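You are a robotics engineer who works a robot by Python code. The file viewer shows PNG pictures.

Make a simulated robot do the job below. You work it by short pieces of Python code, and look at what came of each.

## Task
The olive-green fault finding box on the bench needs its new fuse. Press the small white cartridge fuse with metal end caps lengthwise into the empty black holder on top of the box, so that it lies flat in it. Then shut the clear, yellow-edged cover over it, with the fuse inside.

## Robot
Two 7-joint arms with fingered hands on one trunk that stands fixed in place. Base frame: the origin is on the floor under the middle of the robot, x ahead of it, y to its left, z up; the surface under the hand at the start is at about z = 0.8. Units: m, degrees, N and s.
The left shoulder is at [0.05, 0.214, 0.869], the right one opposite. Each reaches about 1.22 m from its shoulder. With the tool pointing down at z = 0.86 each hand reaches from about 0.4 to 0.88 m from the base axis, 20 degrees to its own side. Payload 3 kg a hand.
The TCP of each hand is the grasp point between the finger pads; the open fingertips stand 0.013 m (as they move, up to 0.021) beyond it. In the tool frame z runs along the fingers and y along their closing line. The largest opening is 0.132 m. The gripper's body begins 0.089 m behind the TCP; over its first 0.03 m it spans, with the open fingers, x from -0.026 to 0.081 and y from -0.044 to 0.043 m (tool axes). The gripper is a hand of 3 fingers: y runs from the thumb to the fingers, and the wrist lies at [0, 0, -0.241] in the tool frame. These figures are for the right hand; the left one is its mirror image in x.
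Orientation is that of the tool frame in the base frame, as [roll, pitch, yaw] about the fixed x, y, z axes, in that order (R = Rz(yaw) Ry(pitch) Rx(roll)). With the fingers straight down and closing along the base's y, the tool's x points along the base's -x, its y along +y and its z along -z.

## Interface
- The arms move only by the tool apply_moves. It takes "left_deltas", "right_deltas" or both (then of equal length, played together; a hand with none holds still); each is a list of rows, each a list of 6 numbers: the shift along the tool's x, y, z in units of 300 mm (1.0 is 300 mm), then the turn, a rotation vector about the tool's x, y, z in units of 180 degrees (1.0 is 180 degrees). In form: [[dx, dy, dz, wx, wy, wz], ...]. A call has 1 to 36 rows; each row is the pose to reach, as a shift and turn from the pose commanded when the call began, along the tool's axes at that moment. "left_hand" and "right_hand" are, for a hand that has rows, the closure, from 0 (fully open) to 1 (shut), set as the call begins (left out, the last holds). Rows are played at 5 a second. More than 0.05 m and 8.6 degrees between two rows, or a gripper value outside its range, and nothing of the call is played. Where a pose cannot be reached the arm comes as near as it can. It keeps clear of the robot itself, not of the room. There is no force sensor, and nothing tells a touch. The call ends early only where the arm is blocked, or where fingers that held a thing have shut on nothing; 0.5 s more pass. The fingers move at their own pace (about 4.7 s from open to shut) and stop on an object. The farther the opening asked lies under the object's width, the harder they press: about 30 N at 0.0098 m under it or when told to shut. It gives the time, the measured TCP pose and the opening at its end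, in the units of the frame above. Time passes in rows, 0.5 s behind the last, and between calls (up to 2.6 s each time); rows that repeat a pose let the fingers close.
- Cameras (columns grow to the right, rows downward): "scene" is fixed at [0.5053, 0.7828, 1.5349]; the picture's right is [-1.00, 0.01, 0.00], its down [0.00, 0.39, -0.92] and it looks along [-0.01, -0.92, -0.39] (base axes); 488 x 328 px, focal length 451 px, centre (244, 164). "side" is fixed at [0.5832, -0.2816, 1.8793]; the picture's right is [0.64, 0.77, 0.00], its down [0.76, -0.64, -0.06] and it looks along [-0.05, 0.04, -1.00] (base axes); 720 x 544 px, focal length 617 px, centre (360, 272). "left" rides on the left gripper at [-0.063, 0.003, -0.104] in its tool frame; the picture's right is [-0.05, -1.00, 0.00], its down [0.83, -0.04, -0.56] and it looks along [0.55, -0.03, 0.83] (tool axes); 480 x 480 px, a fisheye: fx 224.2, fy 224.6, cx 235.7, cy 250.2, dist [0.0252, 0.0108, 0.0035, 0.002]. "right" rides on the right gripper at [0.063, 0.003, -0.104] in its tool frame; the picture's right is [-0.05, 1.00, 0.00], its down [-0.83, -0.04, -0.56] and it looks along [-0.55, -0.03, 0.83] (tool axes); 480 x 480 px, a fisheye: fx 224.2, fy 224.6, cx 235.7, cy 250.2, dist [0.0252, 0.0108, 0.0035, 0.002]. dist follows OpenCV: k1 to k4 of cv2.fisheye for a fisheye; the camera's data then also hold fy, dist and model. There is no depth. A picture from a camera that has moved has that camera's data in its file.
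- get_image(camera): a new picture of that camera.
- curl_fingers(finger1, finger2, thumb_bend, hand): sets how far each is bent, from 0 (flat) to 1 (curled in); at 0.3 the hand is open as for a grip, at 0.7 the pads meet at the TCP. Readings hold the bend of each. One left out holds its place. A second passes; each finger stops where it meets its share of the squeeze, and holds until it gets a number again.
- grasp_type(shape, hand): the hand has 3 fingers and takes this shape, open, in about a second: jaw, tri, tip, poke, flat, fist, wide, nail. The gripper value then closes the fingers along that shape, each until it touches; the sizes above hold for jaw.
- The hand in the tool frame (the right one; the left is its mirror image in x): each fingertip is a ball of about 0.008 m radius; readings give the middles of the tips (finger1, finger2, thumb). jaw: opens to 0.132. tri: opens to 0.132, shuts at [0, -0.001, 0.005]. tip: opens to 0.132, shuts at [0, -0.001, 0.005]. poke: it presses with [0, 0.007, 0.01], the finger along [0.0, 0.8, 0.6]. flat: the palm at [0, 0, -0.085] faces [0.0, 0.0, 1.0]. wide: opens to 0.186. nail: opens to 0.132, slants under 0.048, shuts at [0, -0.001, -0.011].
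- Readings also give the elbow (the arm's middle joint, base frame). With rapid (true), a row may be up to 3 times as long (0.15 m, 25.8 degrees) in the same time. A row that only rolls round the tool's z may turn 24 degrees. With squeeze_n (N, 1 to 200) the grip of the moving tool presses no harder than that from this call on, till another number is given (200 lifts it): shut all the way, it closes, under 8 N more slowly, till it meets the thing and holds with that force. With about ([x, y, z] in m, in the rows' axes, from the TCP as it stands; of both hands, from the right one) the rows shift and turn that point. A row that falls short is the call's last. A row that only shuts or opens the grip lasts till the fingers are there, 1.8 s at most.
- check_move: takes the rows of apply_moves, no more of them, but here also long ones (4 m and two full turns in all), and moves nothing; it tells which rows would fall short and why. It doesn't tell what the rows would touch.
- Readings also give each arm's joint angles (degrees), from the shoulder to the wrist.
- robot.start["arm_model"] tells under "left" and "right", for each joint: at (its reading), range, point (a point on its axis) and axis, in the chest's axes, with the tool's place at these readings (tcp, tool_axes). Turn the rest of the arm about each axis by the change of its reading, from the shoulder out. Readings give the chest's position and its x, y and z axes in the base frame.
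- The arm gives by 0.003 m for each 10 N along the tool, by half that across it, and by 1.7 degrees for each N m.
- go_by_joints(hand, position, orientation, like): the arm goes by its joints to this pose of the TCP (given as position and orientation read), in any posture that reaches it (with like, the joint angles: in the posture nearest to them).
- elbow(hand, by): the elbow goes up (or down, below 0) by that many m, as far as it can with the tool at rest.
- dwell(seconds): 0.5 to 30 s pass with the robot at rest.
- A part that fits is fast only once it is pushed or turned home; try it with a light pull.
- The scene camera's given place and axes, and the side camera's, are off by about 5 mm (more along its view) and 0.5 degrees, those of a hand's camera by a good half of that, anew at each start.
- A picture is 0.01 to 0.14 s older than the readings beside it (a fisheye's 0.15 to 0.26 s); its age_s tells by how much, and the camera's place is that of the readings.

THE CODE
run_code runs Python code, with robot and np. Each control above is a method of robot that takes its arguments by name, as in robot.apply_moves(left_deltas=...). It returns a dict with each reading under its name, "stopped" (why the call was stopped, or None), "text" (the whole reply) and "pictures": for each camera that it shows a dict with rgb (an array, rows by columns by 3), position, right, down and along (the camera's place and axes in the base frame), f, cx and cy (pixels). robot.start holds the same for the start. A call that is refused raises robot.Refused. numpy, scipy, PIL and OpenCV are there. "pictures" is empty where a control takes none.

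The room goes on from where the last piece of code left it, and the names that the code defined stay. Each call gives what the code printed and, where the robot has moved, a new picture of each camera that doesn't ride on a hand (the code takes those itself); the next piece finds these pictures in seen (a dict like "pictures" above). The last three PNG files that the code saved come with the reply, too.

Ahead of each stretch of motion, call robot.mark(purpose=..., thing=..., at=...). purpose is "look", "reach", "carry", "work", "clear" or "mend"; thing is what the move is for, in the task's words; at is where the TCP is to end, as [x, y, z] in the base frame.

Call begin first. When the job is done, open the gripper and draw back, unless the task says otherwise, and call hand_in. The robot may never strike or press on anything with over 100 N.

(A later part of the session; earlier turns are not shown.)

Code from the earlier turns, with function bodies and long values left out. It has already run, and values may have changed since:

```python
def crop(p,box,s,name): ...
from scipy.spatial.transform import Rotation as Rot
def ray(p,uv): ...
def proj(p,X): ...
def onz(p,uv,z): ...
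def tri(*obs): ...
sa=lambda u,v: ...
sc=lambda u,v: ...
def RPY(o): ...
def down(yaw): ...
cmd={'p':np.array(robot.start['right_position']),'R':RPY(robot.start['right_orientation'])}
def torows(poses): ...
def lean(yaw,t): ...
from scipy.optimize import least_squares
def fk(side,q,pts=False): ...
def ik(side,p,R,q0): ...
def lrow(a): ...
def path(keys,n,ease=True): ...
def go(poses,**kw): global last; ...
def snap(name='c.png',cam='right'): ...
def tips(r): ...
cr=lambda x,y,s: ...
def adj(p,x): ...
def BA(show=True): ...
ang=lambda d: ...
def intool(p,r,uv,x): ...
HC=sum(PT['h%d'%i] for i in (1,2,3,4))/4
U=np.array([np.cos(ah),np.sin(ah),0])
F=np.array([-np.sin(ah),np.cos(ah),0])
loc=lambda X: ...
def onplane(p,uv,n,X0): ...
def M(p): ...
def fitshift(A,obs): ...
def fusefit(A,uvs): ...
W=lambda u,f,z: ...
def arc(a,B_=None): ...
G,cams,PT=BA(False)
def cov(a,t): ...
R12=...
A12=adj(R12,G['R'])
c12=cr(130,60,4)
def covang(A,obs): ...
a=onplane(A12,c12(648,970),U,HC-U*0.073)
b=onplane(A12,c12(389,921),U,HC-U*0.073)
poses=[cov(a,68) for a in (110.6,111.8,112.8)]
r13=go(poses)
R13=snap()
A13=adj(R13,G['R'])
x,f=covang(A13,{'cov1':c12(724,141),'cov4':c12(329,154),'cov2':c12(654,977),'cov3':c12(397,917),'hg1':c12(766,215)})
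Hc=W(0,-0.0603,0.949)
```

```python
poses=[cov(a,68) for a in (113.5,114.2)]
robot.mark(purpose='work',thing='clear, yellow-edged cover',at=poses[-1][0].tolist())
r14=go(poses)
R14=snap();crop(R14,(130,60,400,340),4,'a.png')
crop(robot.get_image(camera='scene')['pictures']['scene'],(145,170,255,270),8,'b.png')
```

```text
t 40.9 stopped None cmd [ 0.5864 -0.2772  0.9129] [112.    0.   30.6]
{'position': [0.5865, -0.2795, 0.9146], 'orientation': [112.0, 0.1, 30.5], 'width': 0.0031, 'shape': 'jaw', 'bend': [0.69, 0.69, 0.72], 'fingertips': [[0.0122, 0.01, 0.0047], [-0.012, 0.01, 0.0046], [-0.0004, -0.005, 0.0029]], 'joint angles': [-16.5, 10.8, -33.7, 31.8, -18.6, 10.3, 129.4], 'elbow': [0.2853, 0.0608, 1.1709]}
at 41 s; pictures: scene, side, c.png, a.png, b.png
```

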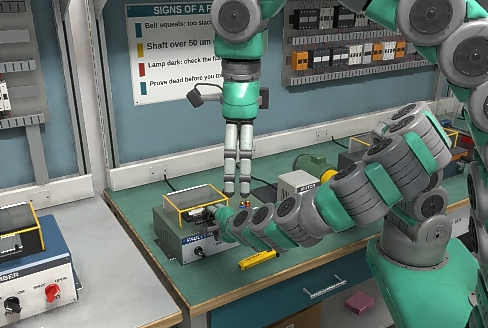

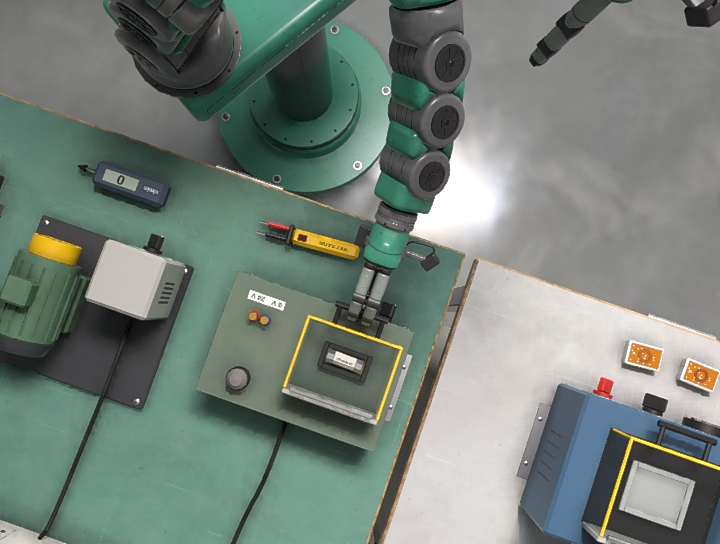

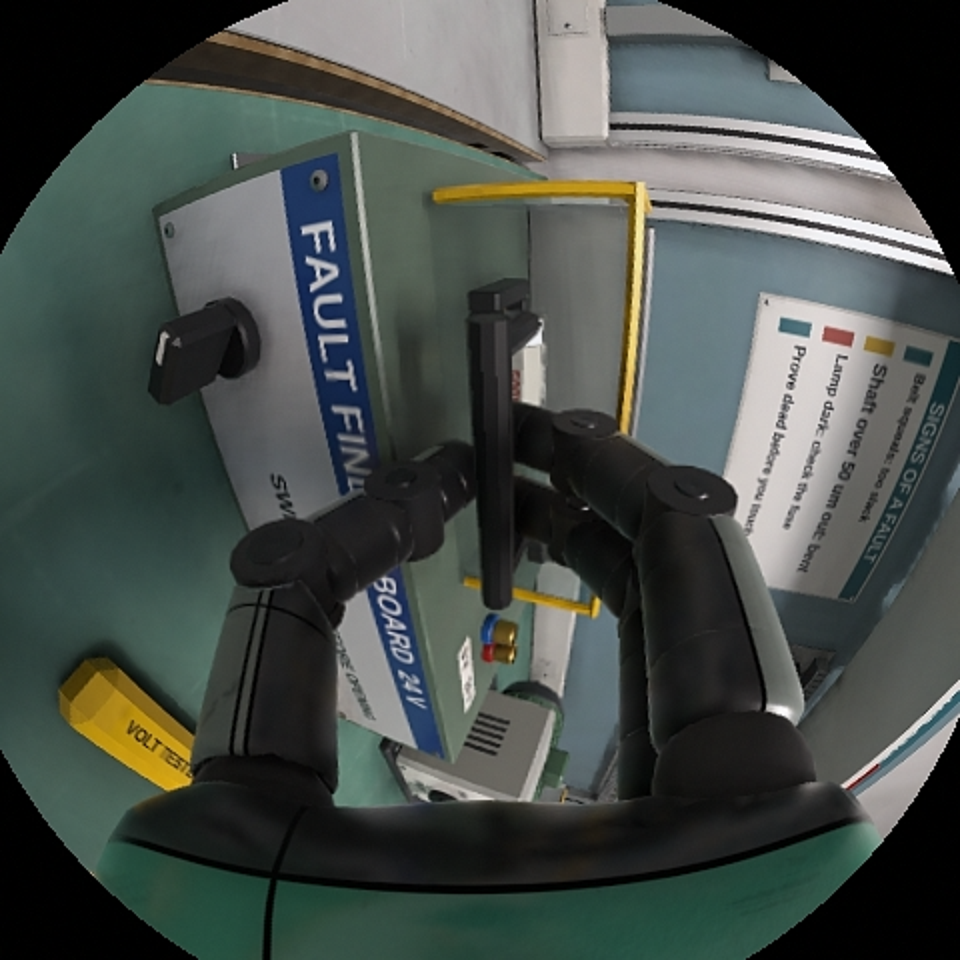

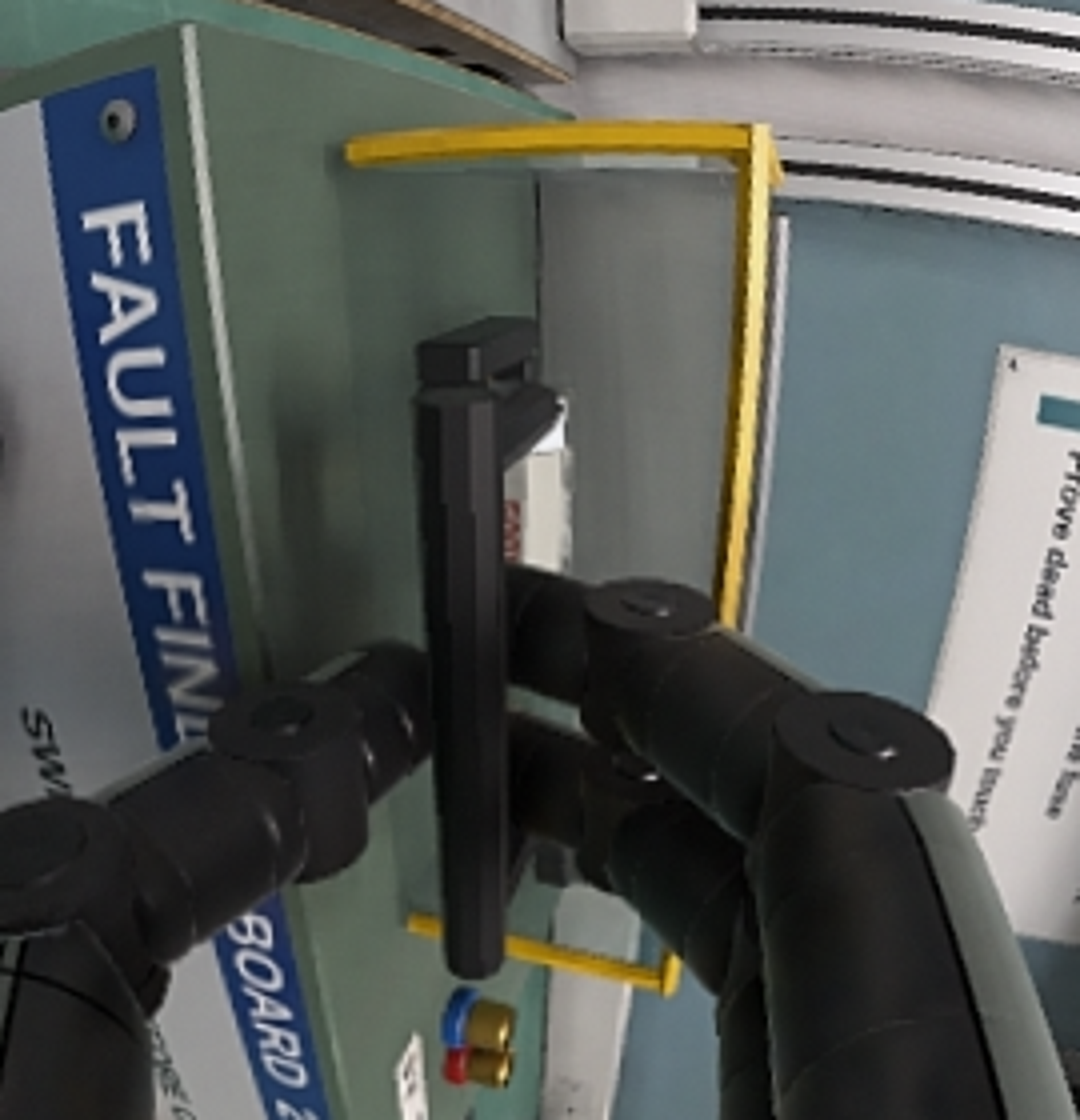

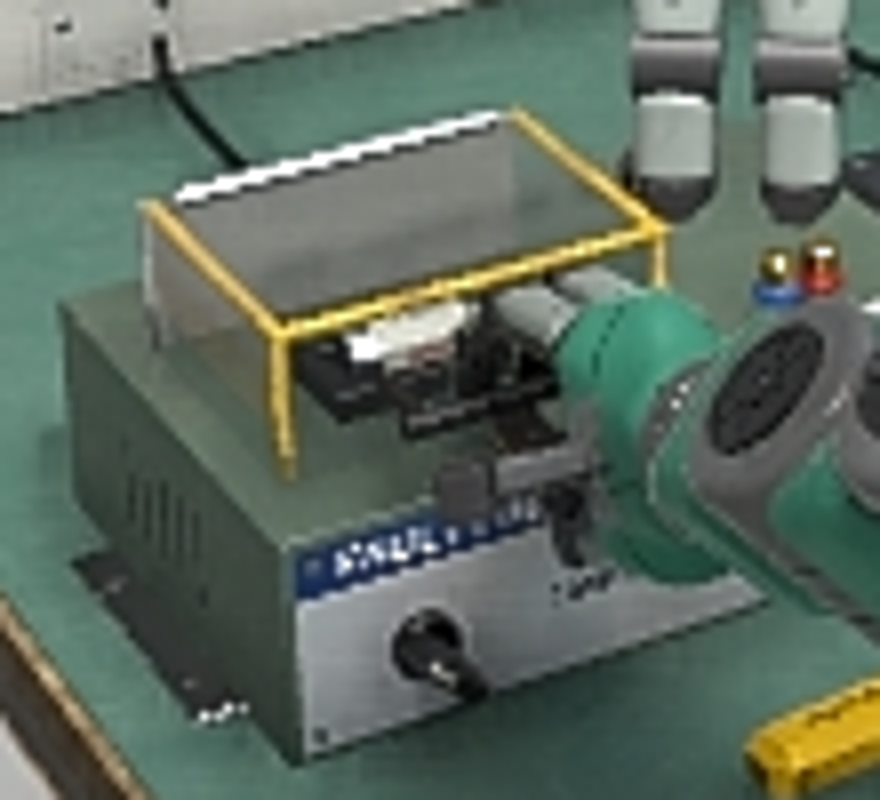

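```python
p=cmd['p'].copy();R=cmd['R']
rel=[(p+R.apply([0,y,0]),R) for y in (0.0005,0.002,0.004,0.006,0.007)]
rel+=[(p+R.apply([0,0.007,-z]),R) for z in (0.004,0.013,0.027,0.045)]
end=W(0,0.15,1.04)
sv=dict(cmd);cmd['p']=rel[-1][0]
out=path([(W(0,0.14,0.985),lean(30.6,58)),(end,lean(30.6,45))],12);cmd.update(sv)
ck=robot.check_move(right_deltas=torows(rel+out))['text'];print(ck)
if 'every row' in ck:
    robot.mark(purpose='clear',thing='clear, yellow-edged cover',at=end.tolist())
    r=go(rel,right_hand=0.84)
    if not r['stopped']: go(out,right_hand=0.0)
    R15=snap()
    crop(robot.get_image(camera='scene')['pictures']['scene'],(145,170,255,270),8,'b.png')
    crop(robot.get_image(camera='side')['pictures']['side'],(240,230,450,480),4,'a.png')
```

```text
every row is in reach
right fingertips at the last pose, as now bent (base frame): [[0.567, -0.22, 1.043], [0.547, -0.232, 1.043], [0.551, -0.216, 1.034]]
t 44.0 stopped None cmd [ 0.5665 -0.2435  0.9363] [112.    0.   30.6]
{'position': [0.5665, -0.2417, 0.9355], 'orientation': [112.1, -0.1, 30.6], 'width': 0.0225, 'shape': 'jaw', 'bend': [0.64, 0.64, 0.63], 'fingertips': [[0.0117, 0.0184, 0.0047], [-0.0121, 0.0176, 0.0057], [0.0, -0.0196, 0.0027]], 'joint angles': [-24.3, 10.0, -28.4, 32.2, -26.8, 12.5, 133.7], 'elbow': [0.2638, 0.0715, 1.2074]}
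t 46.8 stopped None cmd [ 0.5515 -0.2176  1.04  ] [135.    0.   30.6]
{'position': [0.5519, -0.2179, 1.0389], 'orientation': [135.1, 0.4, 30.4], 'width': 0.1311, 'shape': 'jaw', 'bend': [0.3, 0.3, 0.3], 'fingertips': [[0.0116, 0.0735, 0.0046], [-0.0121, 0.0735, 0.0051], [0.0003, -0.0745, 0.0041]], 'joint angles': [-21.7, 3.5, -8.8, 28.8, -34.3, 18.3, 105.3], 'elbow': [0.2535, -0.0616, 1.3947]}
at 47 s; pictures: scene, side, c.png, b.png, a.png
```

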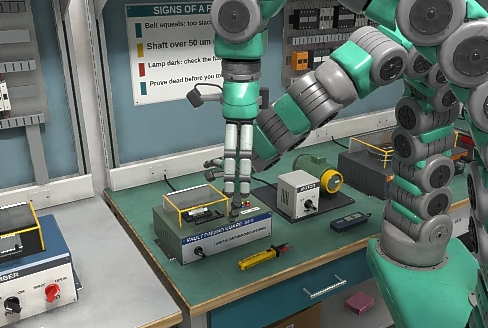

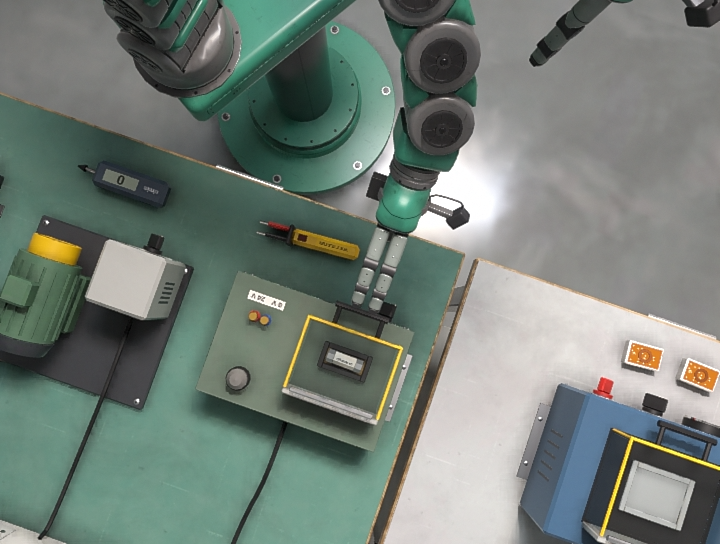

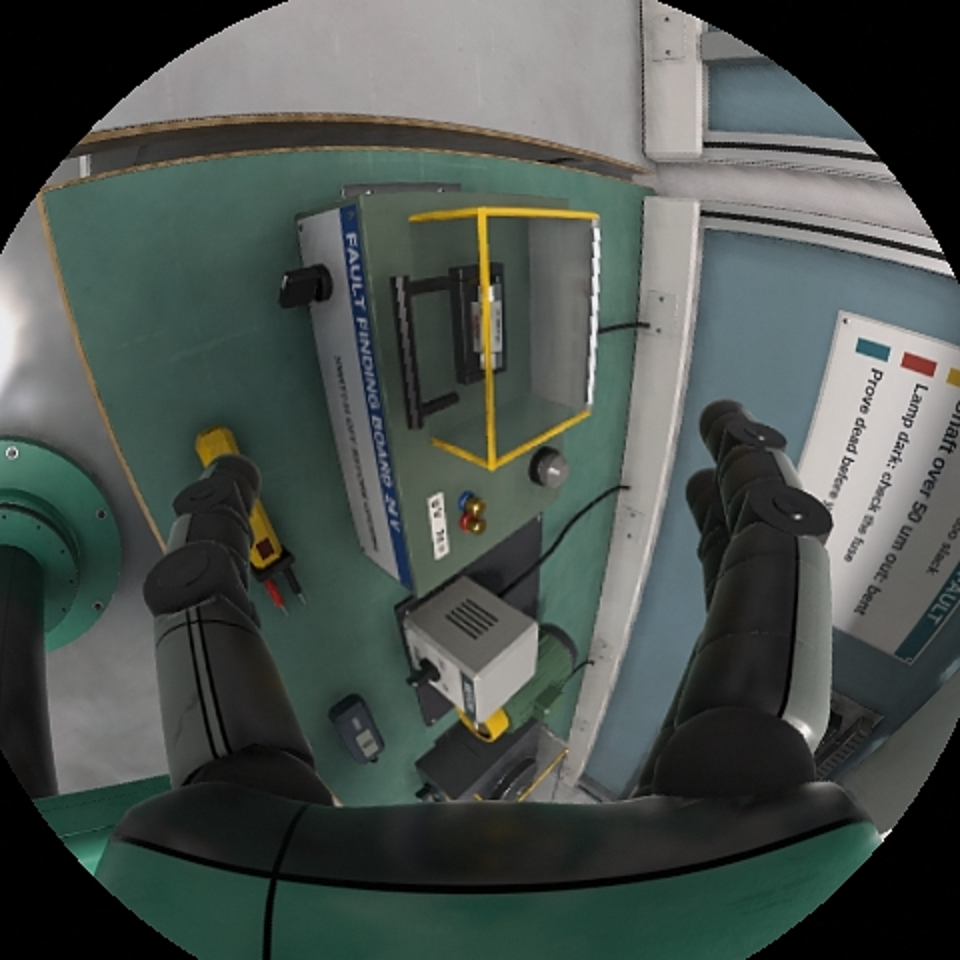

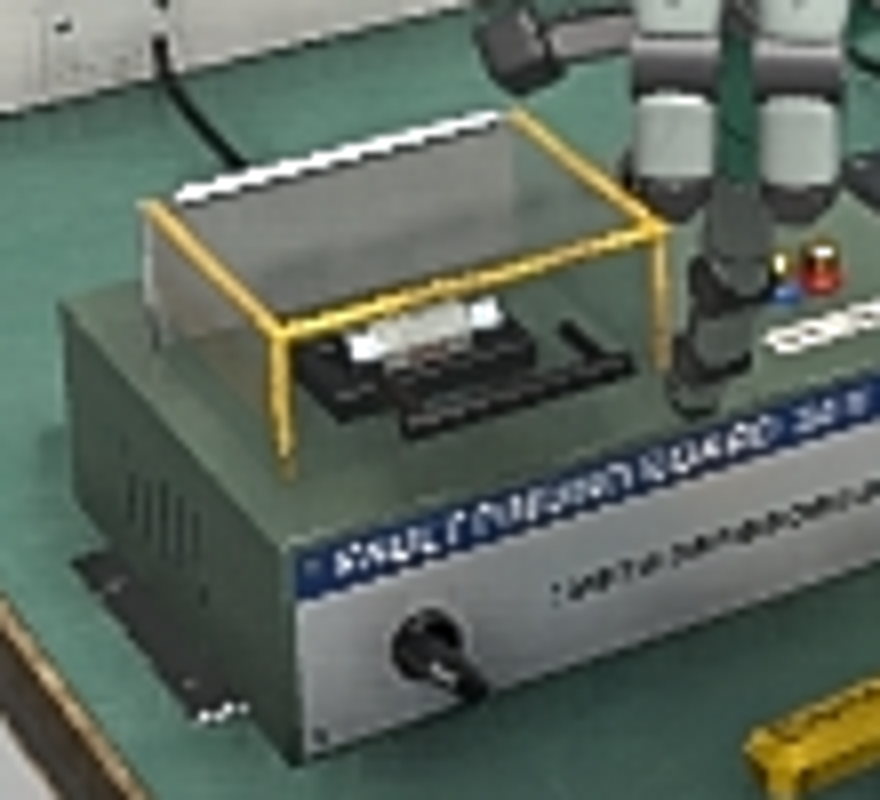

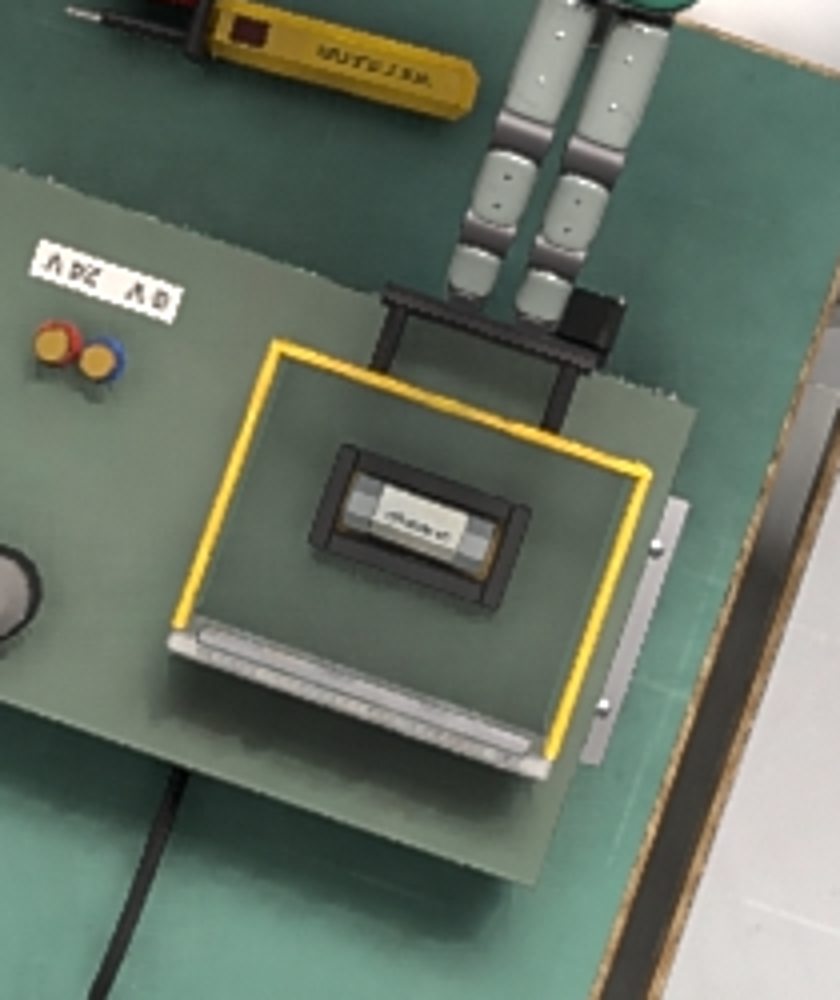

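Request:
hand_in()

```text
Handed in.
```

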